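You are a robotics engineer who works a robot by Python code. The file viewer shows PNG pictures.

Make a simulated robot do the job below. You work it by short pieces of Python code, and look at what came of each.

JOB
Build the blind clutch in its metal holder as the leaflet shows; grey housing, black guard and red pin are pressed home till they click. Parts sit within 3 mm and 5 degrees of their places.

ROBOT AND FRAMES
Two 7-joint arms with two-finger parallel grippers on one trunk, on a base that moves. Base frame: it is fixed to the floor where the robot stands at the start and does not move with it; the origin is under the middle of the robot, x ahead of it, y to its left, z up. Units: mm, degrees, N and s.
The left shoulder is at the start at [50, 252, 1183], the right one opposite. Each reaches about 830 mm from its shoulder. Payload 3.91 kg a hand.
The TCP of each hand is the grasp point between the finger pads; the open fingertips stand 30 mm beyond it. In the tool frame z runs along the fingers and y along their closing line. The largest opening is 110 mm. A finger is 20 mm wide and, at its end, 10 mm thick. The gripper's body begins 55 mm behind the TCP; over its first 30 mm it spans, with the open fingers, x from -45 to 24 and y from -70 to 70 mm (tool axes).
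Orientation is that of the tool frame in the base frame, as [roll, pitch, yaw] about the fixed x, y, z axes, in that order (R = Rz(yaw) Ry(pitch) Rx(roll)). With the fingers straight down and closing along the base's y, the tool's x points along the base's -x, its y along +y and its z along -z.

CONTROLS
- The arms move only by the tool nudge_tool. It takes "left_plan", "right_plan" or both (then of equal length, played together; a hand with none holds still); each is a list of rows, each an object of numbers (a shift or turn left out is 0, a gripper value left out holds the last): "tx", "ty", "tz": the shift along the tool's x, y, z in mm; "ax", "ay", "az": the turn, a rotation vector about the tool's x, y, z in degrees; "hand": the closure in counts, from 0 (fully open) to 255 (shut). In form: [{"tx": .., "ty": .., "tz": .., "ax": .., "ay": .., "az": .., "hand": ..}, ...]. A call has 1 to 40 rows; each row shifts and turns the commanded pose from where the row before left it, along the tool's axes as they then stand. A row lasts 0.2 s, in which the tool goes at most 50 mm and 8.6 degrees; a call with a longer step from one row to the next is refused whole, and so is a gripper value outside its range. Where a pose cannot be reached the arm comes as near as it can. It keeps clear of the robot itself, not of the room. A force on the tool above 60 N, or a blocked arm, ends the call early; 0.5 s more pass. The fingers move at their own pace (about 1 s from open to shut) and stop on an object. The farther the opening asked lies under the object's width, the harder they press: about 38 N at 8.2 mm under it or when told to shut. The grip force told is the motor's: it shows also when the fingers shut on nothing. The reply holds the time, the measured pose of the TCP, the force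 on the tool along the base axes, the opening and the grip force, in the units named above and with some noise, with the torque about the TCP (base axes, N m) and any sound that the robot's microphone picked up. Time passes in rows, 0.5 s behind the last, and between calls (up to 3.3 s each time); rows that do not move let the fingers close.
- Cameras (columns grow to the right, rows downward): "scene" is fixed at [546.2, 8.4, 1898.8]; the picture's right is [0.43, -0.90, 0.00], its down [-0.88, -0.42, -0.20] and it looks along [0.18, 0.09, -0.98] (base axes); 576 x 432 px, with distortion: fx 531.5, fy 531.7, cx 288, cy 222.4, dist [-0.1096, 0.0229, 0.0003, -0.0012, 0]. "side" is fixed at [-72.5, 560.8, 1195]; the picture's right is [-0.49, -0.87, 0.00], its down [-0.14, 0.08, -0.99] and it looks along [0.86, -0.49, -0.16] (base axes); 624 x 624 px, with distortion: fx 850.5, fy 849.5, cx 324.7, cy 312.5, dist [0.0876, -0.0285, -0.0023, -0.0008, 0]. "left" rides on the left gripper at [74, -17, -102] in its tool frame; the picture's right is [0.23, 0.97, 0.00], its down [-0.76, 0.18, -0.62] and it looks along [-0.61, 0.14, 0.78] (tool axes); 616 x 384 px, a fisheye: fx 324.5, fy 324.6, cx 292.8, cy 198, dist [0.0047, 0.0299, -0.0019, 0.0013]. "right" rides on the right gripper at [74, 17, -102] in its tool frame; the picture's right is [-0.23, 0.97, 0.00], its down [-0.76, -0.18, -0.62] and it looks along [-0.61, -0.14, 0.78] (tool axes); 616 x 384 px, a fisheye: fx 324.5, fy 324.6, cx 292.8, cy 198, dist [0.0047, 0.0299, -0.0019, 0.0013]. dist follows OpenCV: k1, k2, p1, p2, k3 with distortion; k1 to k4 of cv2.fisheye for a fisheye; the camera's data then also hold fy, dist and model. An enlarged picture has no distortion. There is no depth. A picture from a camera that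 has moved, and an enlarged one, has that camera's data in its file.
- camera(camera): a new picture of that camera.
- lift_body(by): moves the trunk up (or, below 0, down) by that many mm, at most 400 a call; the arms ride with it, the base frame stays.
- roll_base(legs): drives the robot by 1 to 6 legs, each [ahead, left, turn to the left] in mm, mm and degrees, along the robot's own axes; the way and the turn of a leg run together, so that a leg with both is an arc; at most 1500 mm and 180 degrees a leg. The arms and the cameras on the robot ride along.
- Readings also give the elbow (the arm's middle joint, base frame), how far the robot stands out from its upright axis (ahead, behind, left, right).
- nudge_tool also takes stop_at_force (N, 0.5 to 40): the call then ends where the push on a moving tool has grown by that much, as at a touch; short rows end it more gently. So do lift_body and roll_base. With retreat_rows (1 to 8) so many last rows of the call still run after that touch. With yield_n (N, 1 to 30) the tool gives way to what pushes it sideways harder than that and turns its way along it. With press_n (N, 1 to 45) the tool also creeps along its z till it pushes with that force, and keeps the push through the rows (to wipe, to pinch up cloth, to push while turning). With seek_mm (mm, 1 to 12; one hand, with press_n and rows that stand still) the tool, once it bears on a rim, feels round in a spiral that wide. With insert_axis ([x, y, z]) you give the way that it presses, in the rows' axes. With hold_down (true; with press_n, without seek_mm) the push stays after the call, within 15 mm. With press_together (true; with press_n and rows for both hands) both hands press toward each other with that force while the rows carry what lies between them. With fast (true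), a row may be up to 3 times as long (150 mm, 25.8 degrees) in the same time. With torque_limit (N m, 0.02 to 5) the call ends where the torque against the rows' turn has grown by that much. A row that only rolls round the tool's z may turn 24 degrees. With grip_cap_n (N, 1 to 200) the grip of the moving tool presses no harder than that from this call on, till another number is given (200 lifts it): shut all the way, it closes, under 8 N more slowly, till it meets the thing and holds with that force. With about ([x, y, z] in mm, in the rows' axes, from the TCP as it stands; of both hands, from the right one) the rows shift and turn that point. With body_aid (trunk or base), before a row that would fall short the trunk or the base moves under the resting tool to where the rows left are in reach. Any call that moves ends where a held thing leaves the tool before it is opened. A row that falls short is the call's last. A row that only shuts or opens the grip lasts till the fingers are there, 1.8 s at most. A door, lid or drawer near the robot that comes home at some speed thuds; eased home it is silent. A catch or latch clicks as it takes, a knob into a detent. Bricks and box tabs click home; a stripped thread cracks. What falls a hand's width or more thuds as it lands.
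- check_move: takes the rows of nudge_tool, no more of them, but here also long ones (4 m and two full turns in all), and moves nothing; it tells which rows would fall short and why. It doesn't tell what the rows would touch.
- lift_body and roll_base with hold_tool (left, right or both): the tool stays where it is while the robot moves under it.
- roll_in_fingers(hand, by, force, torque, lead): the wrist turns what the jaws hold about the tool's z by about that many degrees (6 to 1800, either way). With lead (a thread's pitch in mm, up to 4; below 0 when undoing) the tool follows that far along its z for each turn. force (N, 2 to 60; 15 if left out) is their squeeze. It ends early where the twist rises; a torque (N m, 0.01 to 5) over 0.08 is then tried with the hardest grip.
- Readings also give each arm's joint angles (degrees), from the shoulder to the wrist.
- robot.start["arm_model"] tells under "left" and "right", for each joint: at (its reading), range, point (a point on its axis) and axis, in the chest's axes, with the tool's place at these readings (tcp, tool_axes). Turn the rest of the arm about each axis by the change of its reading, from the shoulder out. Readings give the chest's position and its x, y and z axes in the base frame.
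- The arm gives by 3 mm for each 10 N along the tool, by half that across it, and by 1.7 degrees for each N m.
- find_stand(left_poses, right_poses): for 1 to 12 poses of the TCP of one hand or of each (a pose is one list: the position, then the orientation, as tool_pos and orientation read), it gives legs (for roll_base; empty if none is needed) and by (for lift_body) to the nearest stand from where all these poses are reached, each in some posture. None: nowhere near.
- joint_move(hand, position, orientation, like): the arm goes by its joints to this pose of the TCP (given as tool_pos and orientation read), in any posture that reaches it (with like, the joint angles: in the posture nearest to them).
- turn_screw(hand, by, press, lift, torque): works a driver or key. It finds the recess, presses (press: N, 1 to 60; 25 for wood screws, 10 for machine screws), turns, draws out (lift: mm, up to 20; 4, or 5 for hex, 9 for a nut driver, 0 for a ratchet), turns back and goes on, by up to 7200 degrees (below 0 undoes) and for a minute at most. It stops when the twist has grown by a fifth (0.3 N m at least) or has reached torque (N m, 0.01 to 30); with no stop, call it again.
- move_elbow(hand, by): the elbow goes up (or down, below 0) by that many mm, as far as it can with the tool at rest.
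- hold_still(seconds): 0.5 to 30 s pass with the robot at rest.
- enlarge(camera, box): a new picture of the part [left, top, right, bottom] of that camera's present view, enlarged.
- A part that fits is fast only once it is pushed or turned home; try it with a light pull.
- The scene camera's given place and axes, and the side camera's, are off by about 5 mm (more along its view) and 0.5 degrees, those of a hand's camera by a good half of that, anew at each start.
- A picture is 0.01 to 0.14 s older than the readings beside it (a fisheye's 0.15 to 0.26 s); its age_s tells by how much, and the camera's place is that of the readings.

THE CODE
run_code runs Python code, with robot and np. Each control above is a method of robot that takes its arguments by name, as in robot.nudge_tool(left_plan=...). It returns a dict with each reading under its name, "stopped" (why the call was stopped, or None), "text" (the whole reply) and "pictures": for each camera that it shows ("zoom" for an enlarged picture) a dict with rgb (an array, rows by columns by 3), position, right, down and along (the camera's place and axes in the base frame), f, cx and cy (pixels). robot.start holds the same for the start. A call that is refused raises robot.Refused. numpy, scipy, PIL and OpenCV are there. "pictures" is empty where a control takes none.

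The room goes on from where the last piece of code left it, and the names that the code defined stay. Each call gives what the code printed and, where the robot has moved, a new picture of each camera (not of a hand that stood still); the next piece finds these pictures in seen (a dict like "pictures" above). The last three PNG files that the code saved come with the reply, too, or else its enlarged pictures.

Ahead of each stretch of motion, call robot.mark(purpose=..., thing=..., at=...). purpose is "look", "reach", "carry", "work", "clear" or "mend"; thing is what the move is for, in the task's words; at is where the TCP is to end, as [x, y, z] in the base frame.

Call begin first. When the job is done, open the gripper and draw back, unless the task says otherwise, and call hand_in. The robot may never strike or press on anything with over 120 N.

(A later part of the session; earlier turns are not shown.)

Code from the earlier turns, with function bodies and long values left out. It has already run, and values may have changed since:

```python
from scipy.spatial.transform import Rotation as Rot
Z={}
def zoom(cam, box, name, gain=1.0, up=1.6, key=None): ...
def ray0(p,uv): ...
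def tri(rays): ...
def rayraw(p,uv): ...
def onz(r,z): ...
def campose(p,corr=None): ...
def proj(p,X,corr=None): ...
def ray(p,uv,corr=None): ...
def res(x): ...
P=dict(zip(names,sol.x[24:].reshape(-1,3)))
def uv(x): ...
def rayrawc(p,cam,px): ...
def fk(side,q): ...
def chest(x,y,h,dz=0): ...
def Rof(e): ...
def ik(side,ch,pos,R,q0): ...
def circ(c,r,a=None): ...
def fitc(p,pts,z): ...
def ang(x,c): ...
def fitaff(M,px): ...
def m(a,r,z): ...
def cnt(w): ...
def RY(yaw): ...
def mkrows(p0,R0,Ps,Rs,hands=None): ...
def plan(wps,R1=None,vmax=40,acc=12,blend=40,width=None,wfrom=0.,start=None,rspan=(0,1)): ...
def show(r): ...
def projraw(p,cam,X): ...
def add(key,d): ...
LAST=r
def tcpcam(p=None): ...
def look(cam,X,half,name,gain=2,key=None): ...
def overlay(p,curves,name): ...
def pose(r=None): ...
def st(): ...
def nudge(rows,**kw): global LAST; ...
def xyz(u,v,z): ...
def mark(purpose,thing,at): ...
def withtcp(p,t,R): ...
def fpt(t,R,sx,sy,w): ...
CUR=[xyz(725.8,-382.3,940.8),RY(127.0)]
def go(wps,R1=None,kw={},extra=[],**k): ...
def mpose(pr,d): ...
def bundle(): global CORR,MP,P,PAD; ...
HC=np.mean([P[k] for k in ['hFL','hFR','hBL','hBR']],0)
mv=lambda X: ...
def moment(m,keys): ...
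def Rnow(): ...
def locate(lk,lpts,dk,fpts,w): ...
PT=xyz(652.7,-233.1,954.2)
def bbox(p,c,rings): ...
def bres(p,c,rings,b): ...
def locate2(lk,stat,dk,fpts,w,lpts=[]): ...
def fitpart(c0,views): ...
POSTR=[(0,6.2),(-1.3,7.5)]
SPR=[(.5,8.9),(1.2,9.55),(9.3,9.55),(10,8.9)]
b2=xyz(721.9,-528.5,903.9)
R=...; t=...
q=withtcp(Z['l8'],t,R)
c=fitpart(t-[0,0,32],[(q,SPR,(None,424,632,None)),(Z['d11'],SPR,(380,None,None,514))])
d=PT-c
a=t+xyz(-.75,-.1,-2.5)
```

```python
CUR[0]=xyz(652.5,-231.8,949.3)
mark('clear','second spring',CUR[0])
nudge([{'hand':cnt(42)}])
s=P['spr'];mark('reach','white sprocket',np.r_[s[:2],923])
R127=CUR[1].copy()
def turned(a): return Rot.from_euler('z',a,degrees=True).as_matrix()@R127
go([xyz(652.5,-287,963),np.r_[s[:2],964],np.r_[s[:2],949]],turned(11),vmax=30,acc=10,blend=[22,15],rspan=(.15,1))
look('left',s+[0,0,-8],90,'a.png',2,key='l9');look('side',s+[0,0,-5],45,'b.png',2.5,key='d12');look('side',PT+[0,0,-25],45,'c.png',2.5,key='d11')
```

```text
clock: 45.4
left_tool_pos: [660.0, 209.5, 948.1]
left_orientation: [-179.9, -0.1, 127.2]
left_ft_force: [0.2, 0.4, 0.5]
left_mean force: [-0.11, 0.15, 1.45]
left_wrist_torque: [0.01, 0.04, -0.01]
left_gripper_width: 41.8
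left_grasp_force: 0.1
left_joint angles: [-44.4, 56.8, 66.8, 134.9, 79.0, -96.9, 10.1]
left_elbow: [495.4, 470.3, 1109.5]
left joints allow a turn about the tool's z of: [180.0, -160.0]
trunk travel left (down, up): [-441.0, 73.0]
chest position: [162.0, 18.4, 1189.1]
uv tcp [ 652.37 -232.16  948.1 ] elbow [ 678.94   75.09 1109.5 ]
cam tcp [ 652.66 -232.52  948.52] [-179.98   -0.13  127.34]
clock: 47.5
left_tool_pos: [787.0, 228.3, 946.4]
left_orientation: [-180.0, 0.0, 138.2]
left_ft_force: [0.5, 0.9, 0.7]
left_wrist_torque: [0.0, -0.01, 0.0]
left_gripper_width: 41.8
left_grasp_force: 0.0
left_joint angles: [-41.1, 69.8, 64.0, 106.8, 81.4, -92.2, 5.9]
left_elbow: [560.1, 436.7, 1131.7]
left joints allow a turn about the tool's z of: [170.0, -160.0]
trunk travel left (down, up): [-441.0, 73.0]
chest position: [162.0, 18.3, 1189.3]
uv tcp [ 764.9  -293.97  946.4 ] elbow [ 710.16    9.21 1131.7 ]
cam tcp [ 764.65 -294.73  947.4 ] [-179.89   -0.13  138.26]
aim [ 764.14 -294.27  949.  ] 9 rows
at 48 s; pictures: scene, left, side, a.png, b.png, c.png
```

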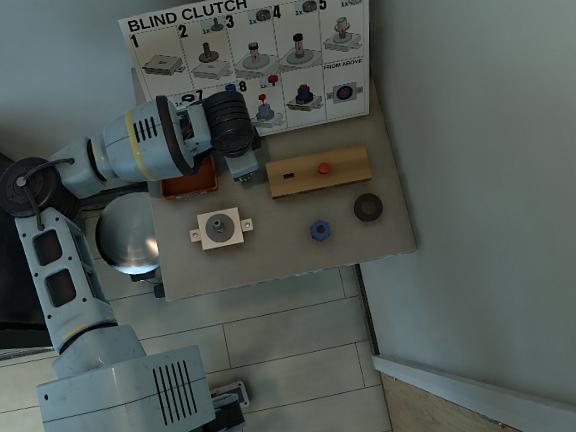

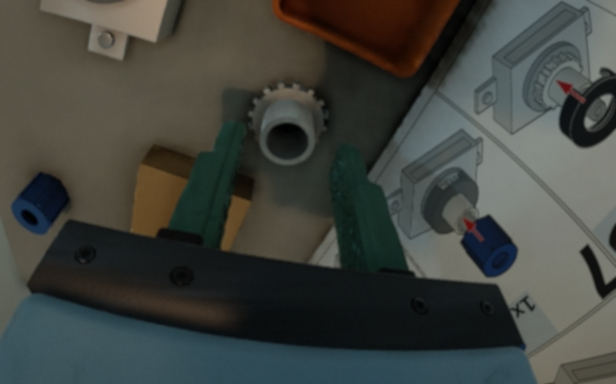

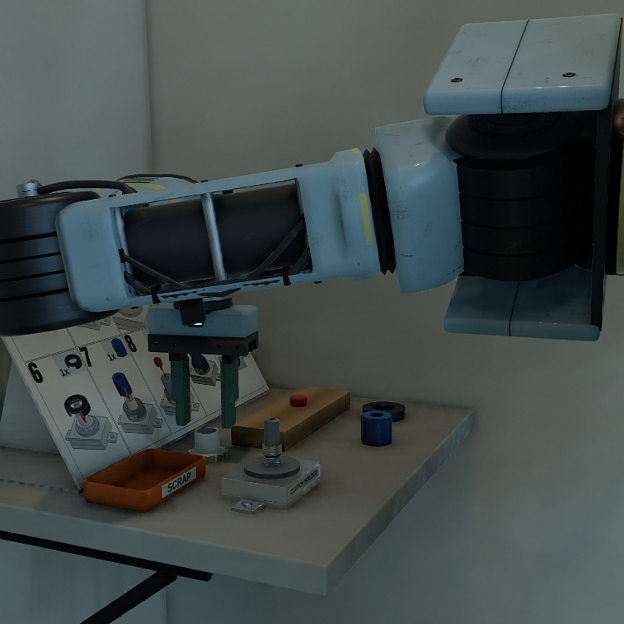

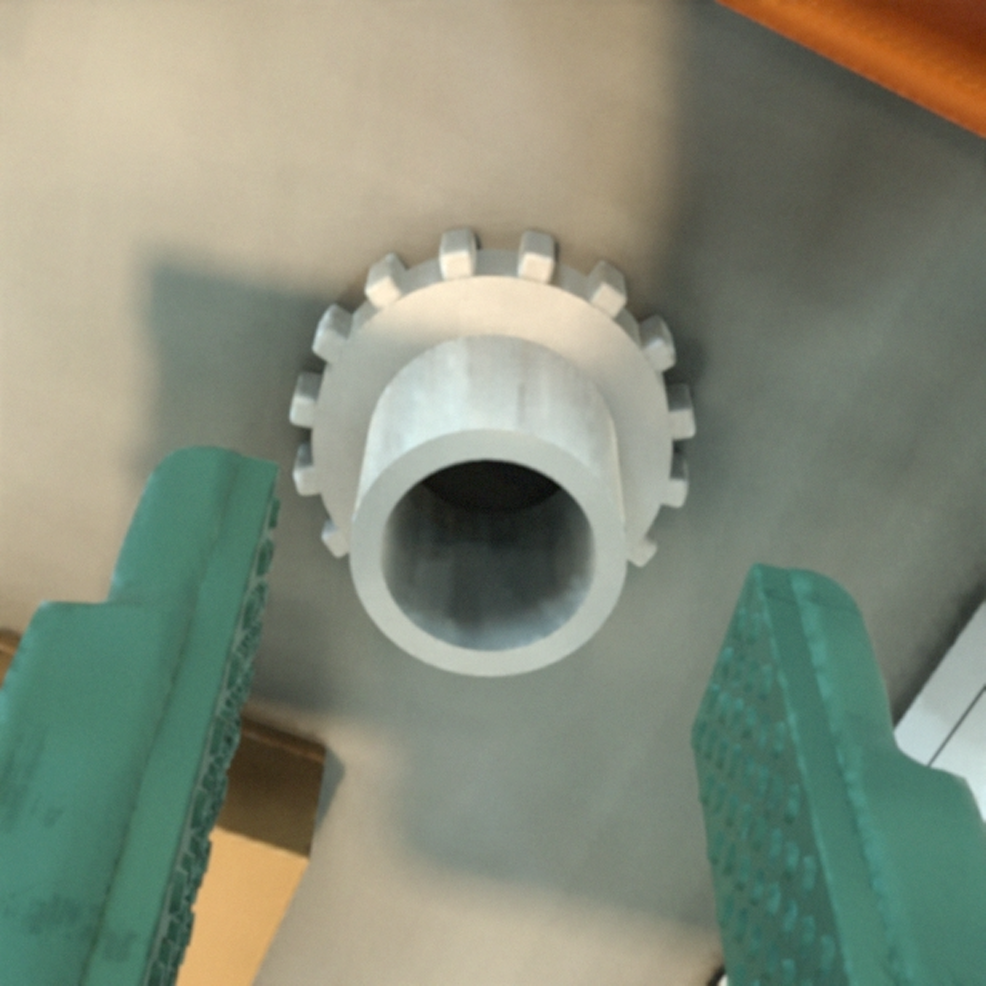

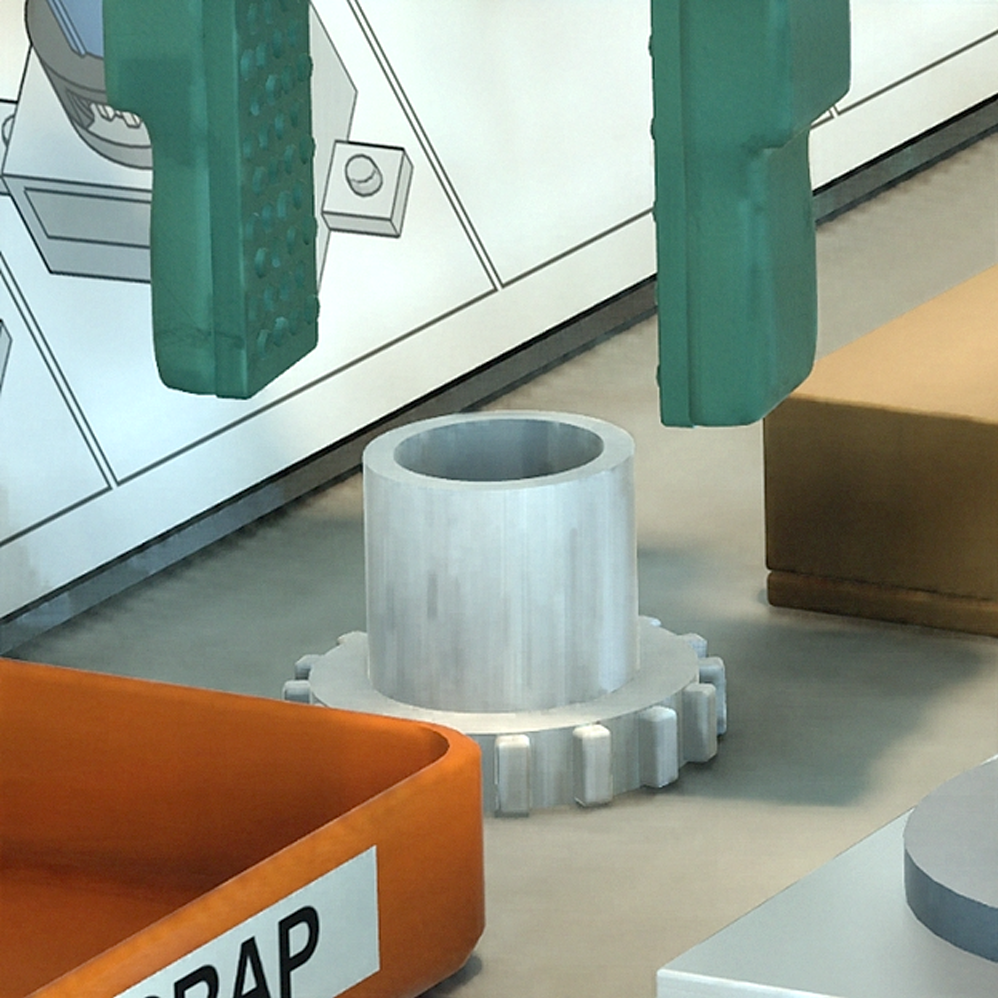

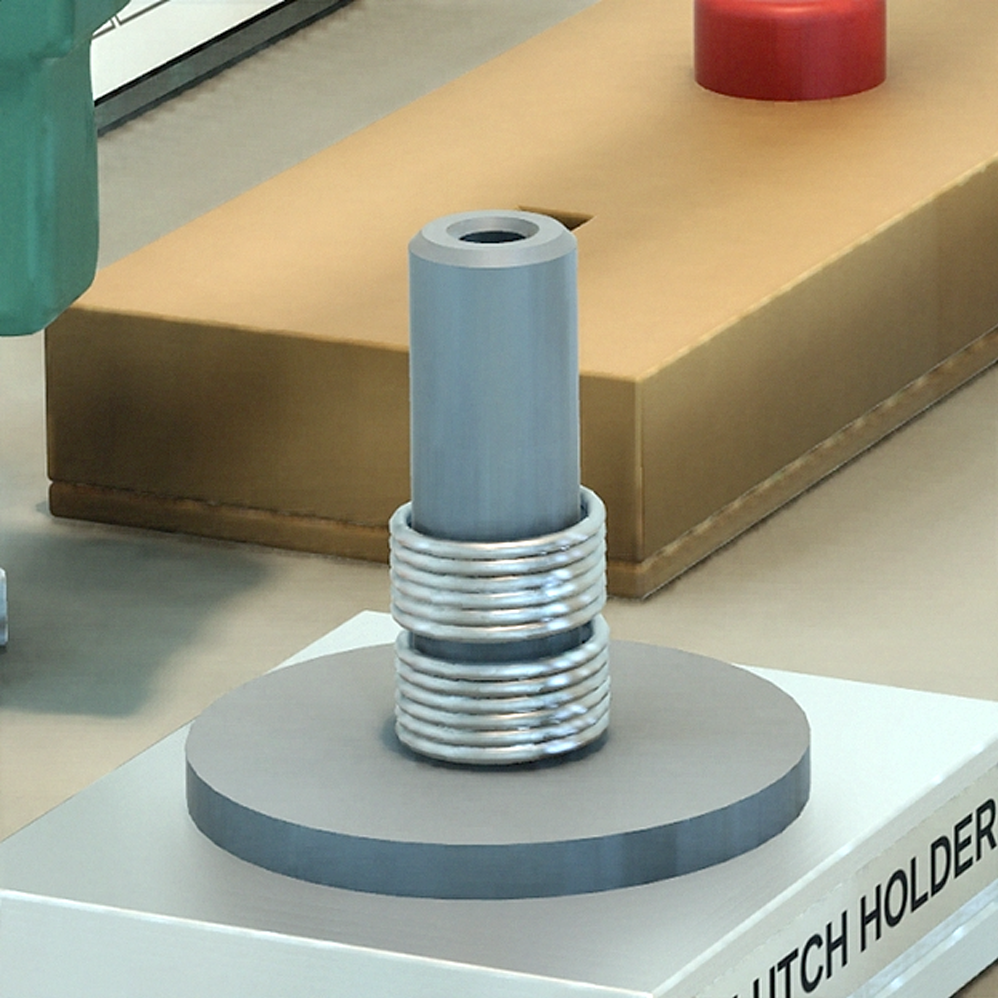

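```python
TUBE=[(0,13.55)]
t,R=locate2('l9',[(P['spr'],TUBE,(350,428,627,677))],'d12',[((250,399),1,1),((319,347),-1,1),((662,424),1,-1)],41.8,[(P['bBL'],(309,857))])
q=withtcp(Z['l9'],t,R);print([round(ang(onz(ray(q,px),888.3),P['spr'])[0]%22.5,1) for px in [(457,265),(536,266),(302,415),(683,428),(382,292),(609,298)]])
assert np.hypot(*(t-P['spr'])[:2])<3
CUR[0]=t
go([np.r_[P['spr'][:2],922]],vmax=12,acc=6,extra=[{'hand':255}],kw=dict(grip_cap_n=24))
if 24<LAST['left_gripper_width']<29:
    mark('carry','white sprocket',np.r_[PT[:2],949])
    h=xyz(652.3,-232.8,0)
    go([CUR[0]+[0,0,70],h+xyz(45,-25,1005),h+[0,0,1006],h+[0,0,976]],R127,vmax=26,acc=6,blend=[40,25,7],rspan=(.1,.85))
    look('left',PT+[0,0,-12],105,'a.png',2,key='l7');look('side',PT+[0,0,-15],45,'b.png',2.5,key='d10')
```

```text
tcp [ 765.57 -295.3   947.69] aim [ 764.14 -294.27  949.  ] res [-3.27 -2.48  3.4   1.47 -5.23  6.06 -0.96 -0.9   1.98 -4.18  3.38  1.04  1.82 -0.41  1.18]
[np.float64(10.8), np.float64(11.2), np.float64(11.6), np.float64(9.8), np.float64(11.0), np.float64(11.2)]
clock: 49.9
left_tool_pos: [787.1, 230.2, 921.0]
left_orientation: [-180.0, 0.0, 138.2]
left_ft_force: [-1.1, 0.0, 0.1]
left_wrist_torque: [0.0, -0.01, 0.01]
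left_gripper_width: 25.6
left_grasp_force: 22.4
left_joint angles: [-41.3, 69.7, 59.9, 106.4, 80.1, -88.0, 6.0]
left_elbow: [562.3, 436.7, 1130.2]
left joints allow a turn about the tool's z of: [180.0, -170.0]
trunk travel left (down, up): [-441.0, 73.0]
chest position: [162.0, 18.4, 1189.3]
uv tcp [ 766.13 -292.52  921.  ] elbow [ 711.92    7.88 1130.2 ]
cam tcp [ 762.84 -292.71  922.2 ] [-179.84   -0.12  138.24]
aim [ 764.14 -294.27  922.  ] 6 rows
clock: 52.9
left_tool_pos: [659.7, 209.8, 975.1]
left_orientation: [179.9, -0.1, 127.0]
left_ft_force: [-0.8, 0.3, 0.1]
left_wrist_torque: [0.03, -0.03, 0.01]
left_gripper_width: 25.6
left_grasp_force: 22.2
left_joint angles: [-45.4, 57.9, 72.3, 135.8, 82.9, -99.9, 11.1]
left_elbow: [499.3, 468.1, 1114.9]
left joints allow a turn about the tool's z of: [180.0, -160.0]
trunk travel left (down, up): [-441.0, 73.0]
chest position: [161.5, 18.9, 1191.0]
uv tcp [ 652.32 -231.74  975.1 ] elbow [ 680.72   70.98 1114.9 ]
cam tcp [ 650.99 -232.25  975.41] [179.89  -0.17 127.06]
aim [ 652.3 -232.8  976. ] 13 rows
at 53 s; pictures: scene, left, side, a.png, b.png
```

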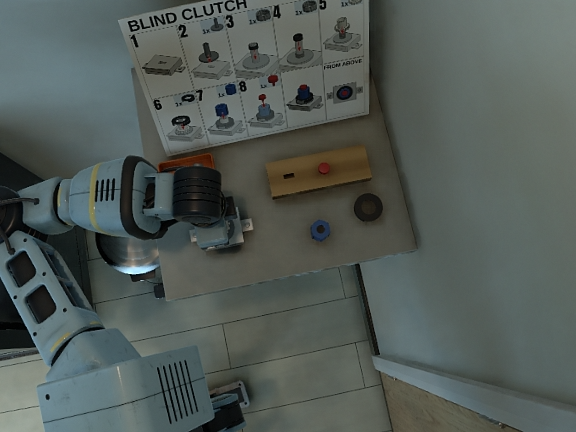

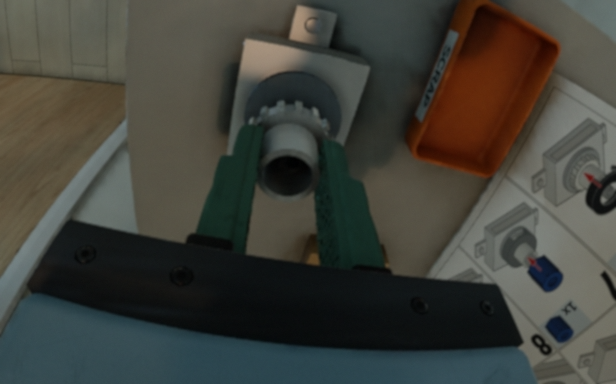

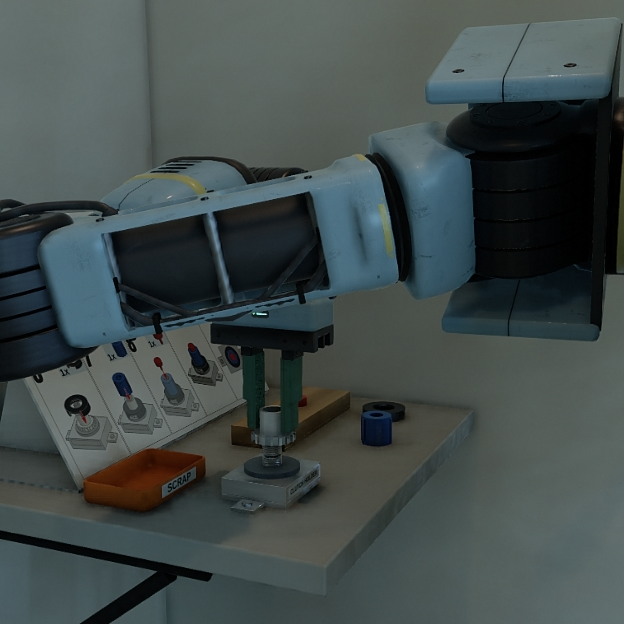

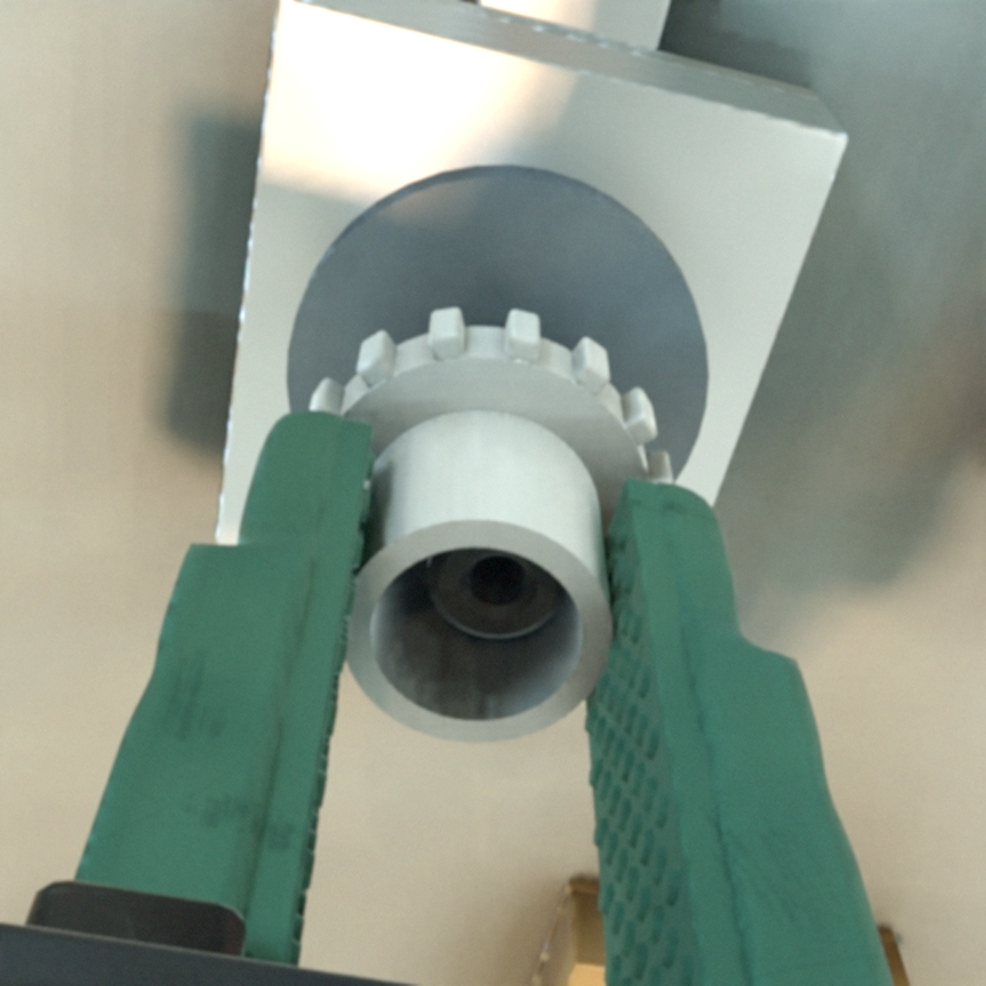

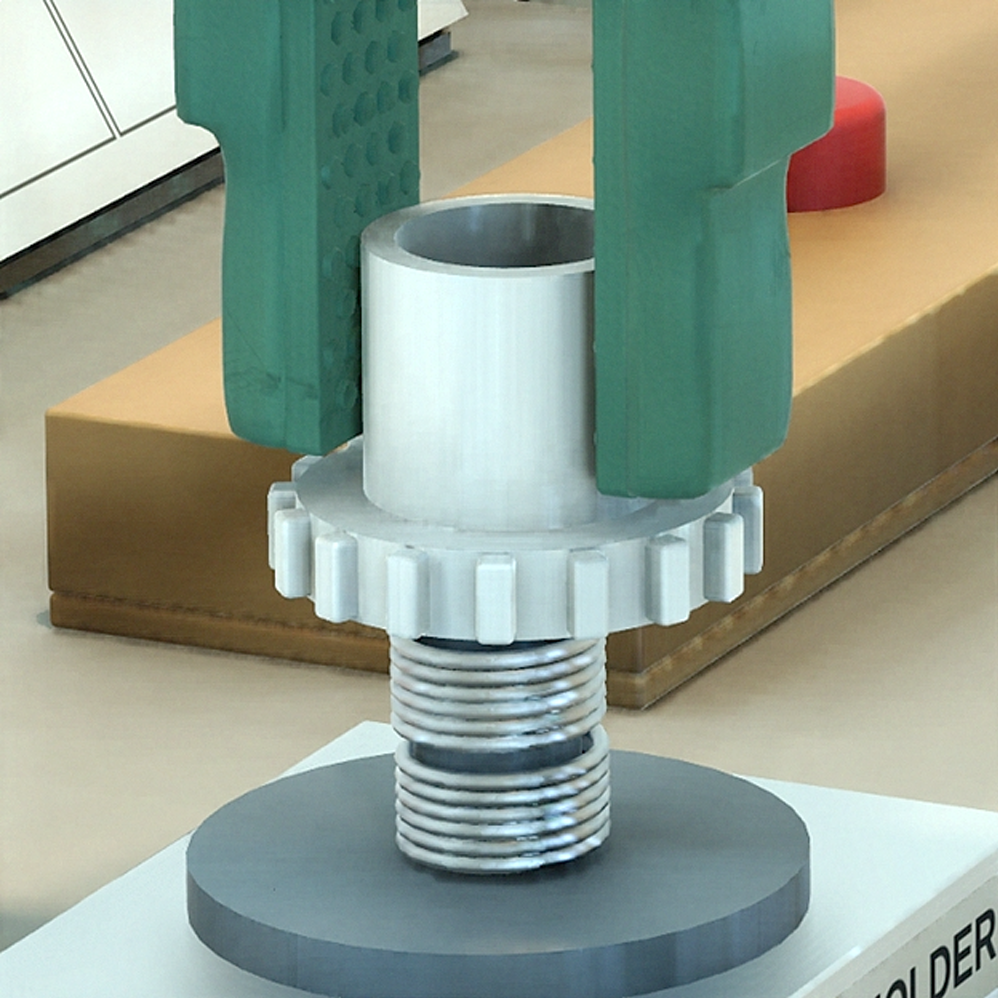

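```python
t,R=locate2('l7',[(PT,[(-47,28),(-52,28)],(287,165,709,None)),(PT,POSTR,(None,None,None,639))],'d10',[((322,457),1,1),((599,493),1,-1)],25.6,[(P['hFR'],(215,541)),(P['hBL'],(847,137))])
q=withtcp(Z['l7'],t,R)
c=fitpart(t-[0,0,42],[(q,[(31,13.55)],(345,520,613,743)),(q,[(31,10.5)],(371,547,583,720)),(q,[(8,13.55)],(None,411,None,None)),(Z['d10'],[(31,13.55)],(360,193,None,277)),(Z['d10'],[(4,22)],(267,None,765,None))])
d=xyz(652.25,-232.95,907.2)-c;print('offset',uv(d),'in hand',uv(c-t))
assert np.hypot(*d[:2])<2.5
CUR[0]=t
a=t+np.r_[d[:2],-1.2]
go([a,t+d],vmax=4.5,acc=2.5,blend=.3,kw=dict(stop_at_force=5))
look('left',PT+[0,0,-25],90,'a.png',2,key='l8');look('side',PT+[0,0,-25],45,'b.png',2.5,key='d11')
```

```text
tcp [ 650.65 -232.52  975.37] aim [ 652.3 -232.8  976. ] res [-1.77 -6.76  1.39 -5.6  -2.58 28.05  1.04 -4.03  0.22 -3.19  0.86 -1.61 -0.72 -1.53  0.17]
part [ 650.89 -233.84  933.11] res [-2.48 -1.03  1.66  0.29  2.25  0.15  0.96  0.7  -0.51  0.75  0.11 -0.03  2.7  -1.25]
offset [  1.36   0.89 -25.91] in hand [  0.24  -1.33 -42.26]
clock: 54.8
left_tool_pos: [657.9, 210.9, 950.9]
left_orientation: [179.9, -0.1, 127.0]
left_ft_force: [-0.2, -0.1, 0.0]
left_wrist_torque: [0.02, -0.01, 0.0]
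left_gripper_width: 25.6
left_grasp_force: 22.6
left_joint angles: [-46.0, 57.2, 67.8, 135.1, 79.3, -96.2, 10.3]
left_elbow: [494.2, 468.0, 1112.3]
left joints allow a turn about the tool's z of: [180.0, -160.0]
trunk travel left (down, up): [-441.0, 73.0]
chest position: [161.5, 18.9, 1191.0]
uv tcp [ 651.55 -229.78  950.9 ] elbow [ 676.6    73.98 1112.3 ]
cam tcp [ 651.82 -232.32  951.03] [-180.     -0.13  127.08]
aim [ 652.01 -231.62  949.46] 8 rows
at 55 s; pictures: scene, left, side, a.png, b.png
```

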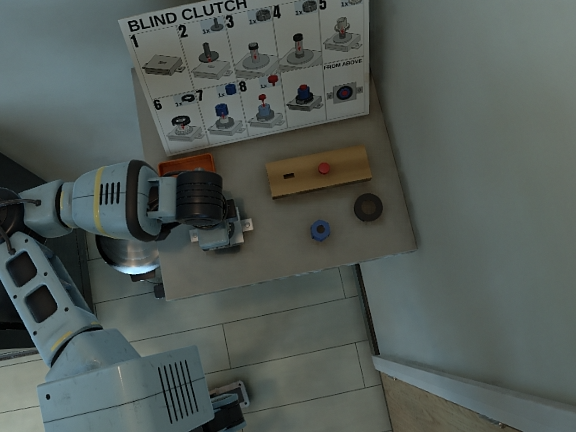

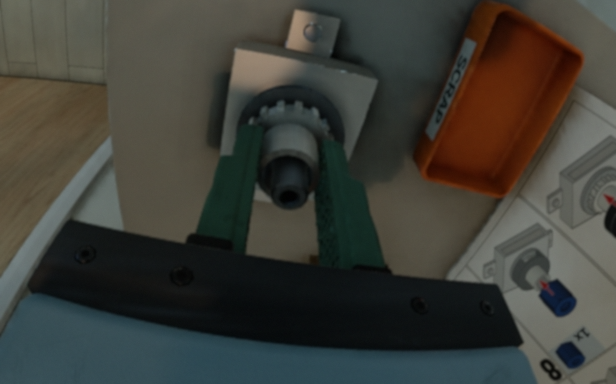

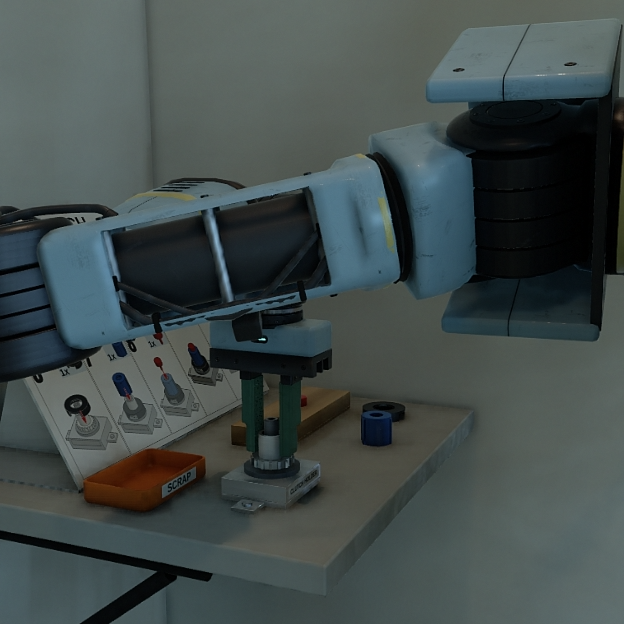

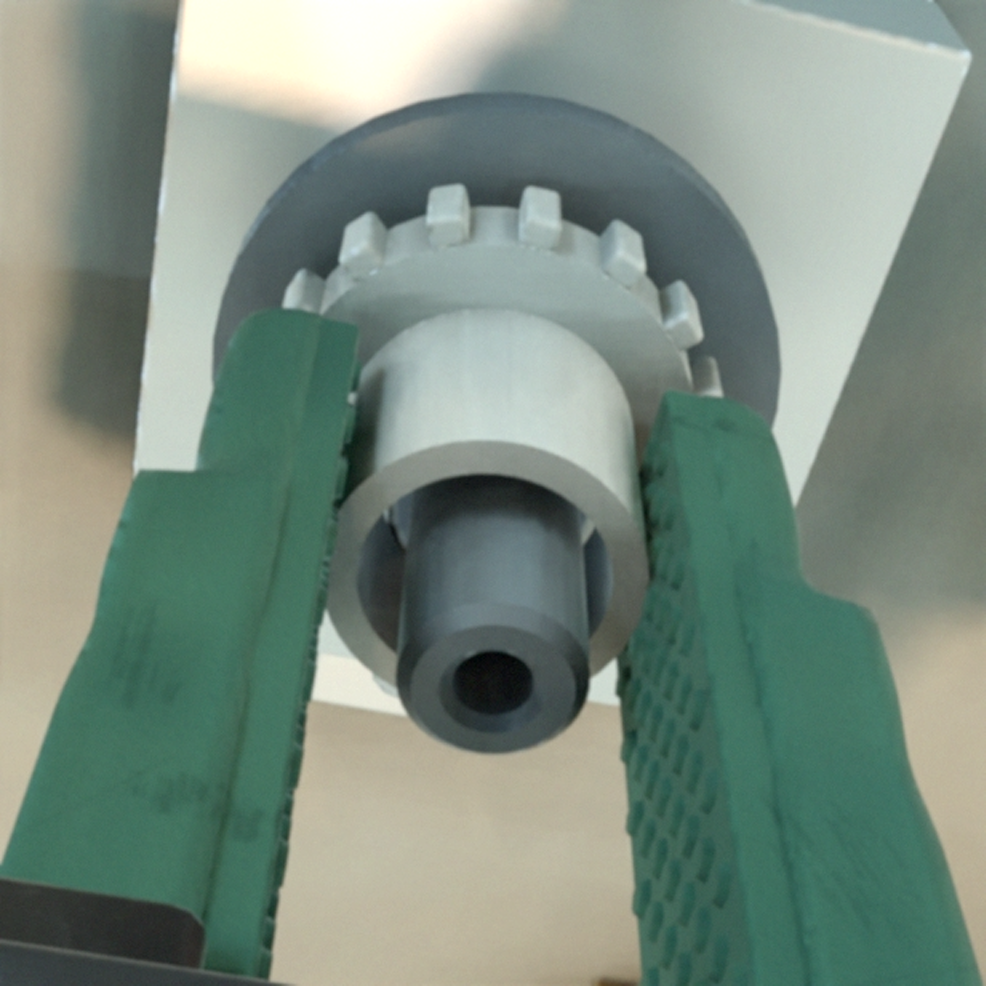

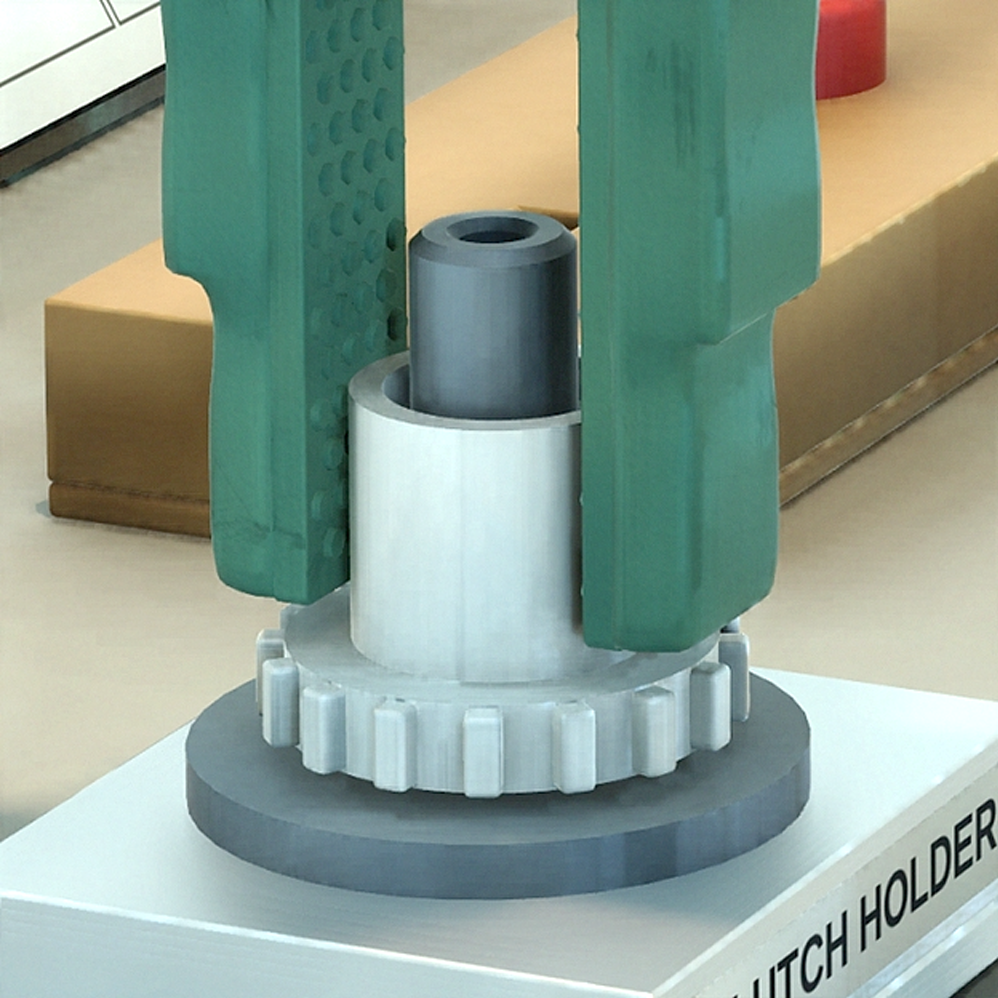

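```python
t,R=locate2('l8',[(PT,[(-47,28),(-52,28)],(213,92,781,None)),(PT,POSTR,(396,602,590,754))],'d11',[((308,604),1,1),((585,646),1,-1)],25.6,[(P['hBL'],(970,54))])
q=withtcp(Z['l8'],t,R)
c=fitpart(t-[0,0,42],[(q,[(31,13.55)],(326,440,650,None)),(q,[(31,10.5)],(357,473,613,None)),(q,[(8,13.55)],(None,308,None,None)),(Z['d11'],[(31,13.55)],(348,None,None,431)),(Z['d11'],[(4,22)],(256,None,751,None))])
d=PT-[0,0,47]-c;print('offset',uv(d),'in hand',uv(c-t))
assert np.linalg.norm(d)<2.5
CUR[0]=t
go([t+np.r_[d[:2]*.7,d[2]-.4]],vmax=2,acc=2,kw=dict(stop_at_force=4))
look('side',PT+[0,0,-25],45,'b.png',2.5,key='d11')
```

```text
tcp [ 651.86 -231.54  951.51] aim [ 652.01 -231.62  949.46] res [-2.86 -2.41  2.01 -1.59  0.11  0.33  2.09  1.87  2.51  0.49 -0.64  0.07 -2.1   0.66 -0.43  0.82]
part [ 652.04 -232.96  909.13] res [-4.12 -0.41  0.71  2.01  0.63  0.61  0.46 -0.34  0.68  0.97 -1.56]
offset [ 0.66 -0.14 -1.93] in hand [  0.18  -1.42 -42.38]
clock: 55.6
left_tool_pos: [660.4, 210.6, 948.8]
left_orientation: [180.0, -0.1, 127.0]
left_ft_force: [1.1, 0.7, 3.1]
left_wrist_torque: [-0.01, 0.04, -0.03]
left_gripper_width: 25.6
left_grasp_force: 22.4
left_joint angles: [-46.0, 57.2, 67.5, 134.9, 79.1, -95.9, 10.0]
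left_elbow: [494.2, 468.0, 1112.3]
left joints allow a turn about the tool's z of: [180.0, -160.0]
trunk travel left (down, up): [-441.0, 73.0]
chest position: [161.3, 18.9, 1191.1]
uv tcp [ 653.36 -231.53  948.8 ] elbow [ 676.6    73.98 1112.3 ]
cam tcp [ 652.62 -233.64  950.18] [-180.     -0.01  127.09]
aim [ 652.32 -231.64  949.18] 3 rows
at 56 s; pictures: scene, side, b.png
```

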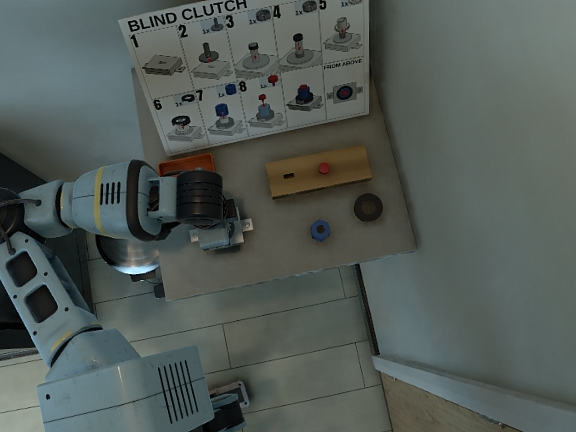

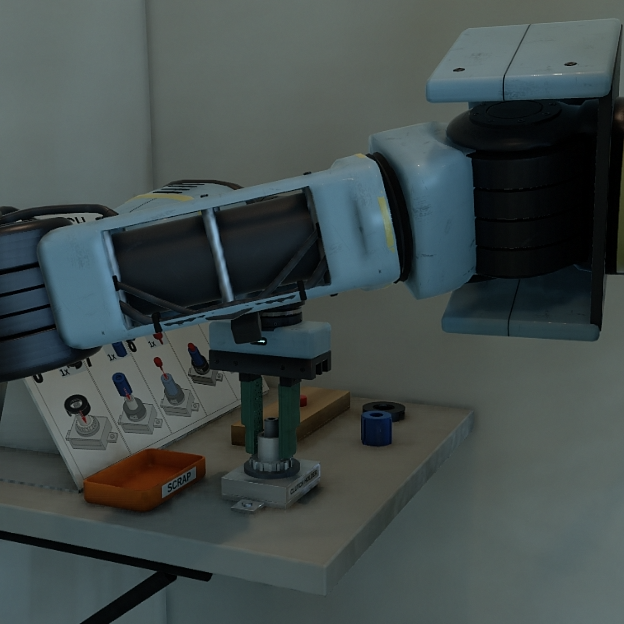

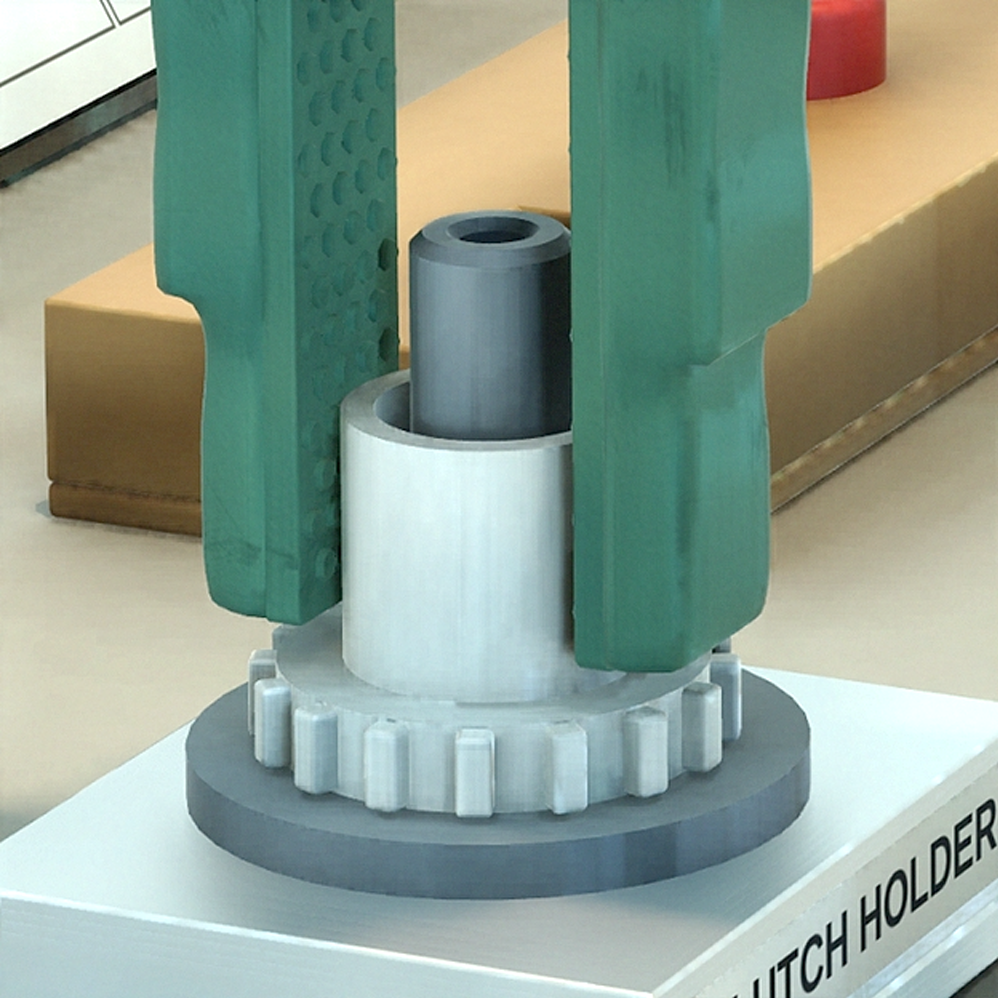

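```python
t,R=Rnow()
def boxpts(x0,x1,y0,y1,z):
    c=np.array([[x0,y0,z],[x1,y0,z],[x1,y1,z],[x0,y1,z],[x0,y0,z]],float)
    return t+np.concatenate([np.linspace(c[i],c[i+1],40) for i in range(4)])@R.T
look('side',t+[0,0,80],80,None,2.5,key='x1');look('scene',t+[0,0,80],60,None,2.5,key='x2')
cv=[boxpts(-45,24,-70,70,-62),boxpts(-25,24,-60,60,-85)]
overlay(Z['x1'],cv,'a.png');overlay(Z['x2'],cv,'b.png')
```

```text
at 56 s; pictures: a.png, b.png
```

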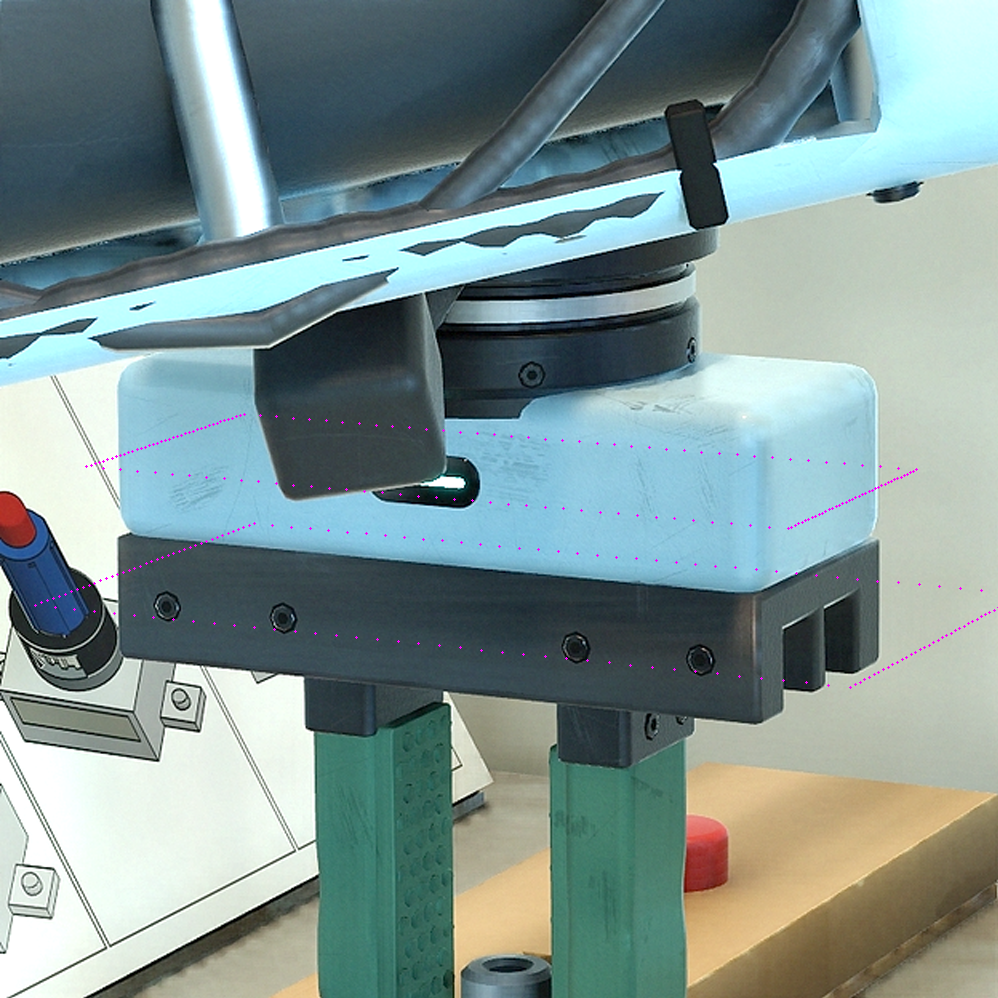

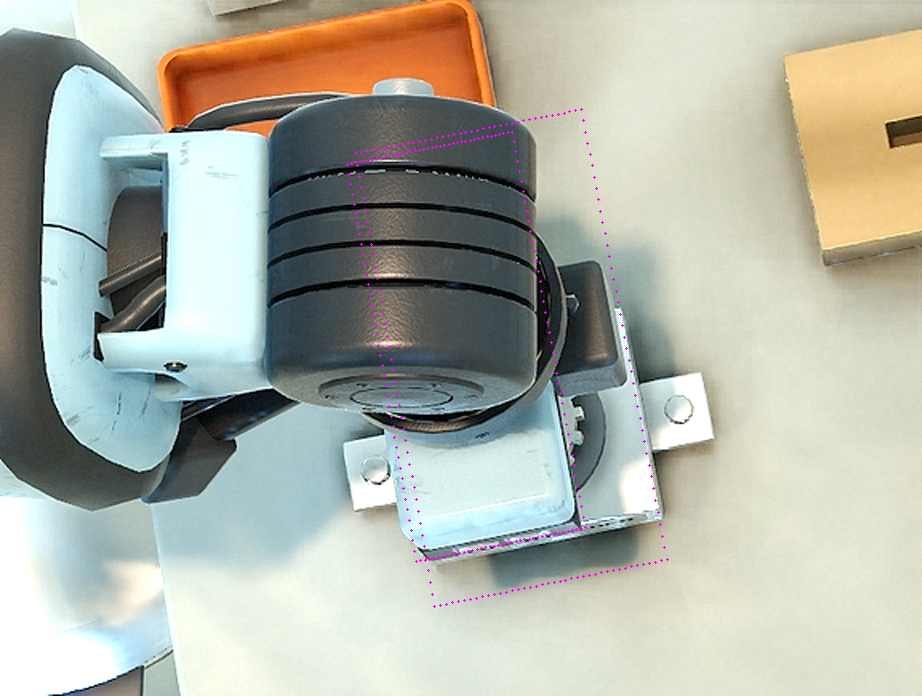

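```python
CUR[0]=xyz(652.6,-231.6,949.2)
mark('clear','white sprocket',CUR[0])
nudge([{'hand':cnt(42)}])
s=P['guard'];mark('reach','black guard',np.r_[s[:2],913])
go([xyz(652.5,-287,966),np.r_[s[:2],968],np.r_[s[:2],934]],turned(52.5),vmax=34,acc=10,blend=[22,32],rspan=(.08,.95),width=72)
look('left',s+[0,0,-4],95,'a.png',3.5,key='l9');look('side',s+[0,0,5],45,'b.png',4,key='d12');look('side',PT+[0,0,-25],45,None,2.5,key='d11');look('scene',HC+[0,0,30],28,'c.png',1.5,key='s5')
```

```text
clock: 56.2
left_tool_pos: [659.7, 210.6, 946.2]
left_orientation: [180.0, -0.1, 127.0]
left_ft_force: [-0.2, -0.2, -0.6]
left_mean force: [-0.14, 0.22, 1.1]
left_wrist_torque: [0.0, 0.01, 0.0]
left_gripper_width: 41.9
left_grasp_force: 0.0
left_joint angles: [-46.1, 57.1, 67.1, 134.8, 78.8, -95.6, 10.0]
left_elbow: [494.2, 468.0, 1112.3]
left joints allow a turn about the tool's z of: [180.0, -160.0]
trunk travel left (down, up): [-441.0, 73.0]
chest position: [161.5, 18.9, 1191.0]
uv tcp [ 652.8 -231.1  946.2] elbow [ 676.6    73.98 1112.3 ]
cam tcp [ 652.57 -231.69  948.13] [179.86  -0.09 127.04]
clock: 59.2
left_tool_pos: [825.3, -29.2, 932.0]
left_orientation: [179.9, 0.0, 179.8]
left_ft_force: [-0.4, -0.7, 0.5]
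left_wrist_torque: [-0.03, -0.02, 0.03]
left_gripper_width: 71.9
left_grasp_force: 0.0
left_joint angles: [-51.3, 116.3, 55.4, 87.0, 98.9, -71.4, 68.4]
left_elbow: [687.8, 231.3, 1215.0]
left joints allow a turn about the tool's z of: [240.0, -100.0]
trunk travel left (down, up): [-441.0, 73.0]
chest position: [161.5, 19.1, 1191.1]
uv tcp [ 639.72 -522.23  932.  ] elbow [ 687.7  -231.61 1215.  ]
cam tcp [ 639.55 -523.23  932.42] [179.98  -0.07 179.74]
aim [ 637.41 -523.1   934.  ] 13 rows
at 59 s; pictures: scene, left, side, a.png, b.png, c.png
```

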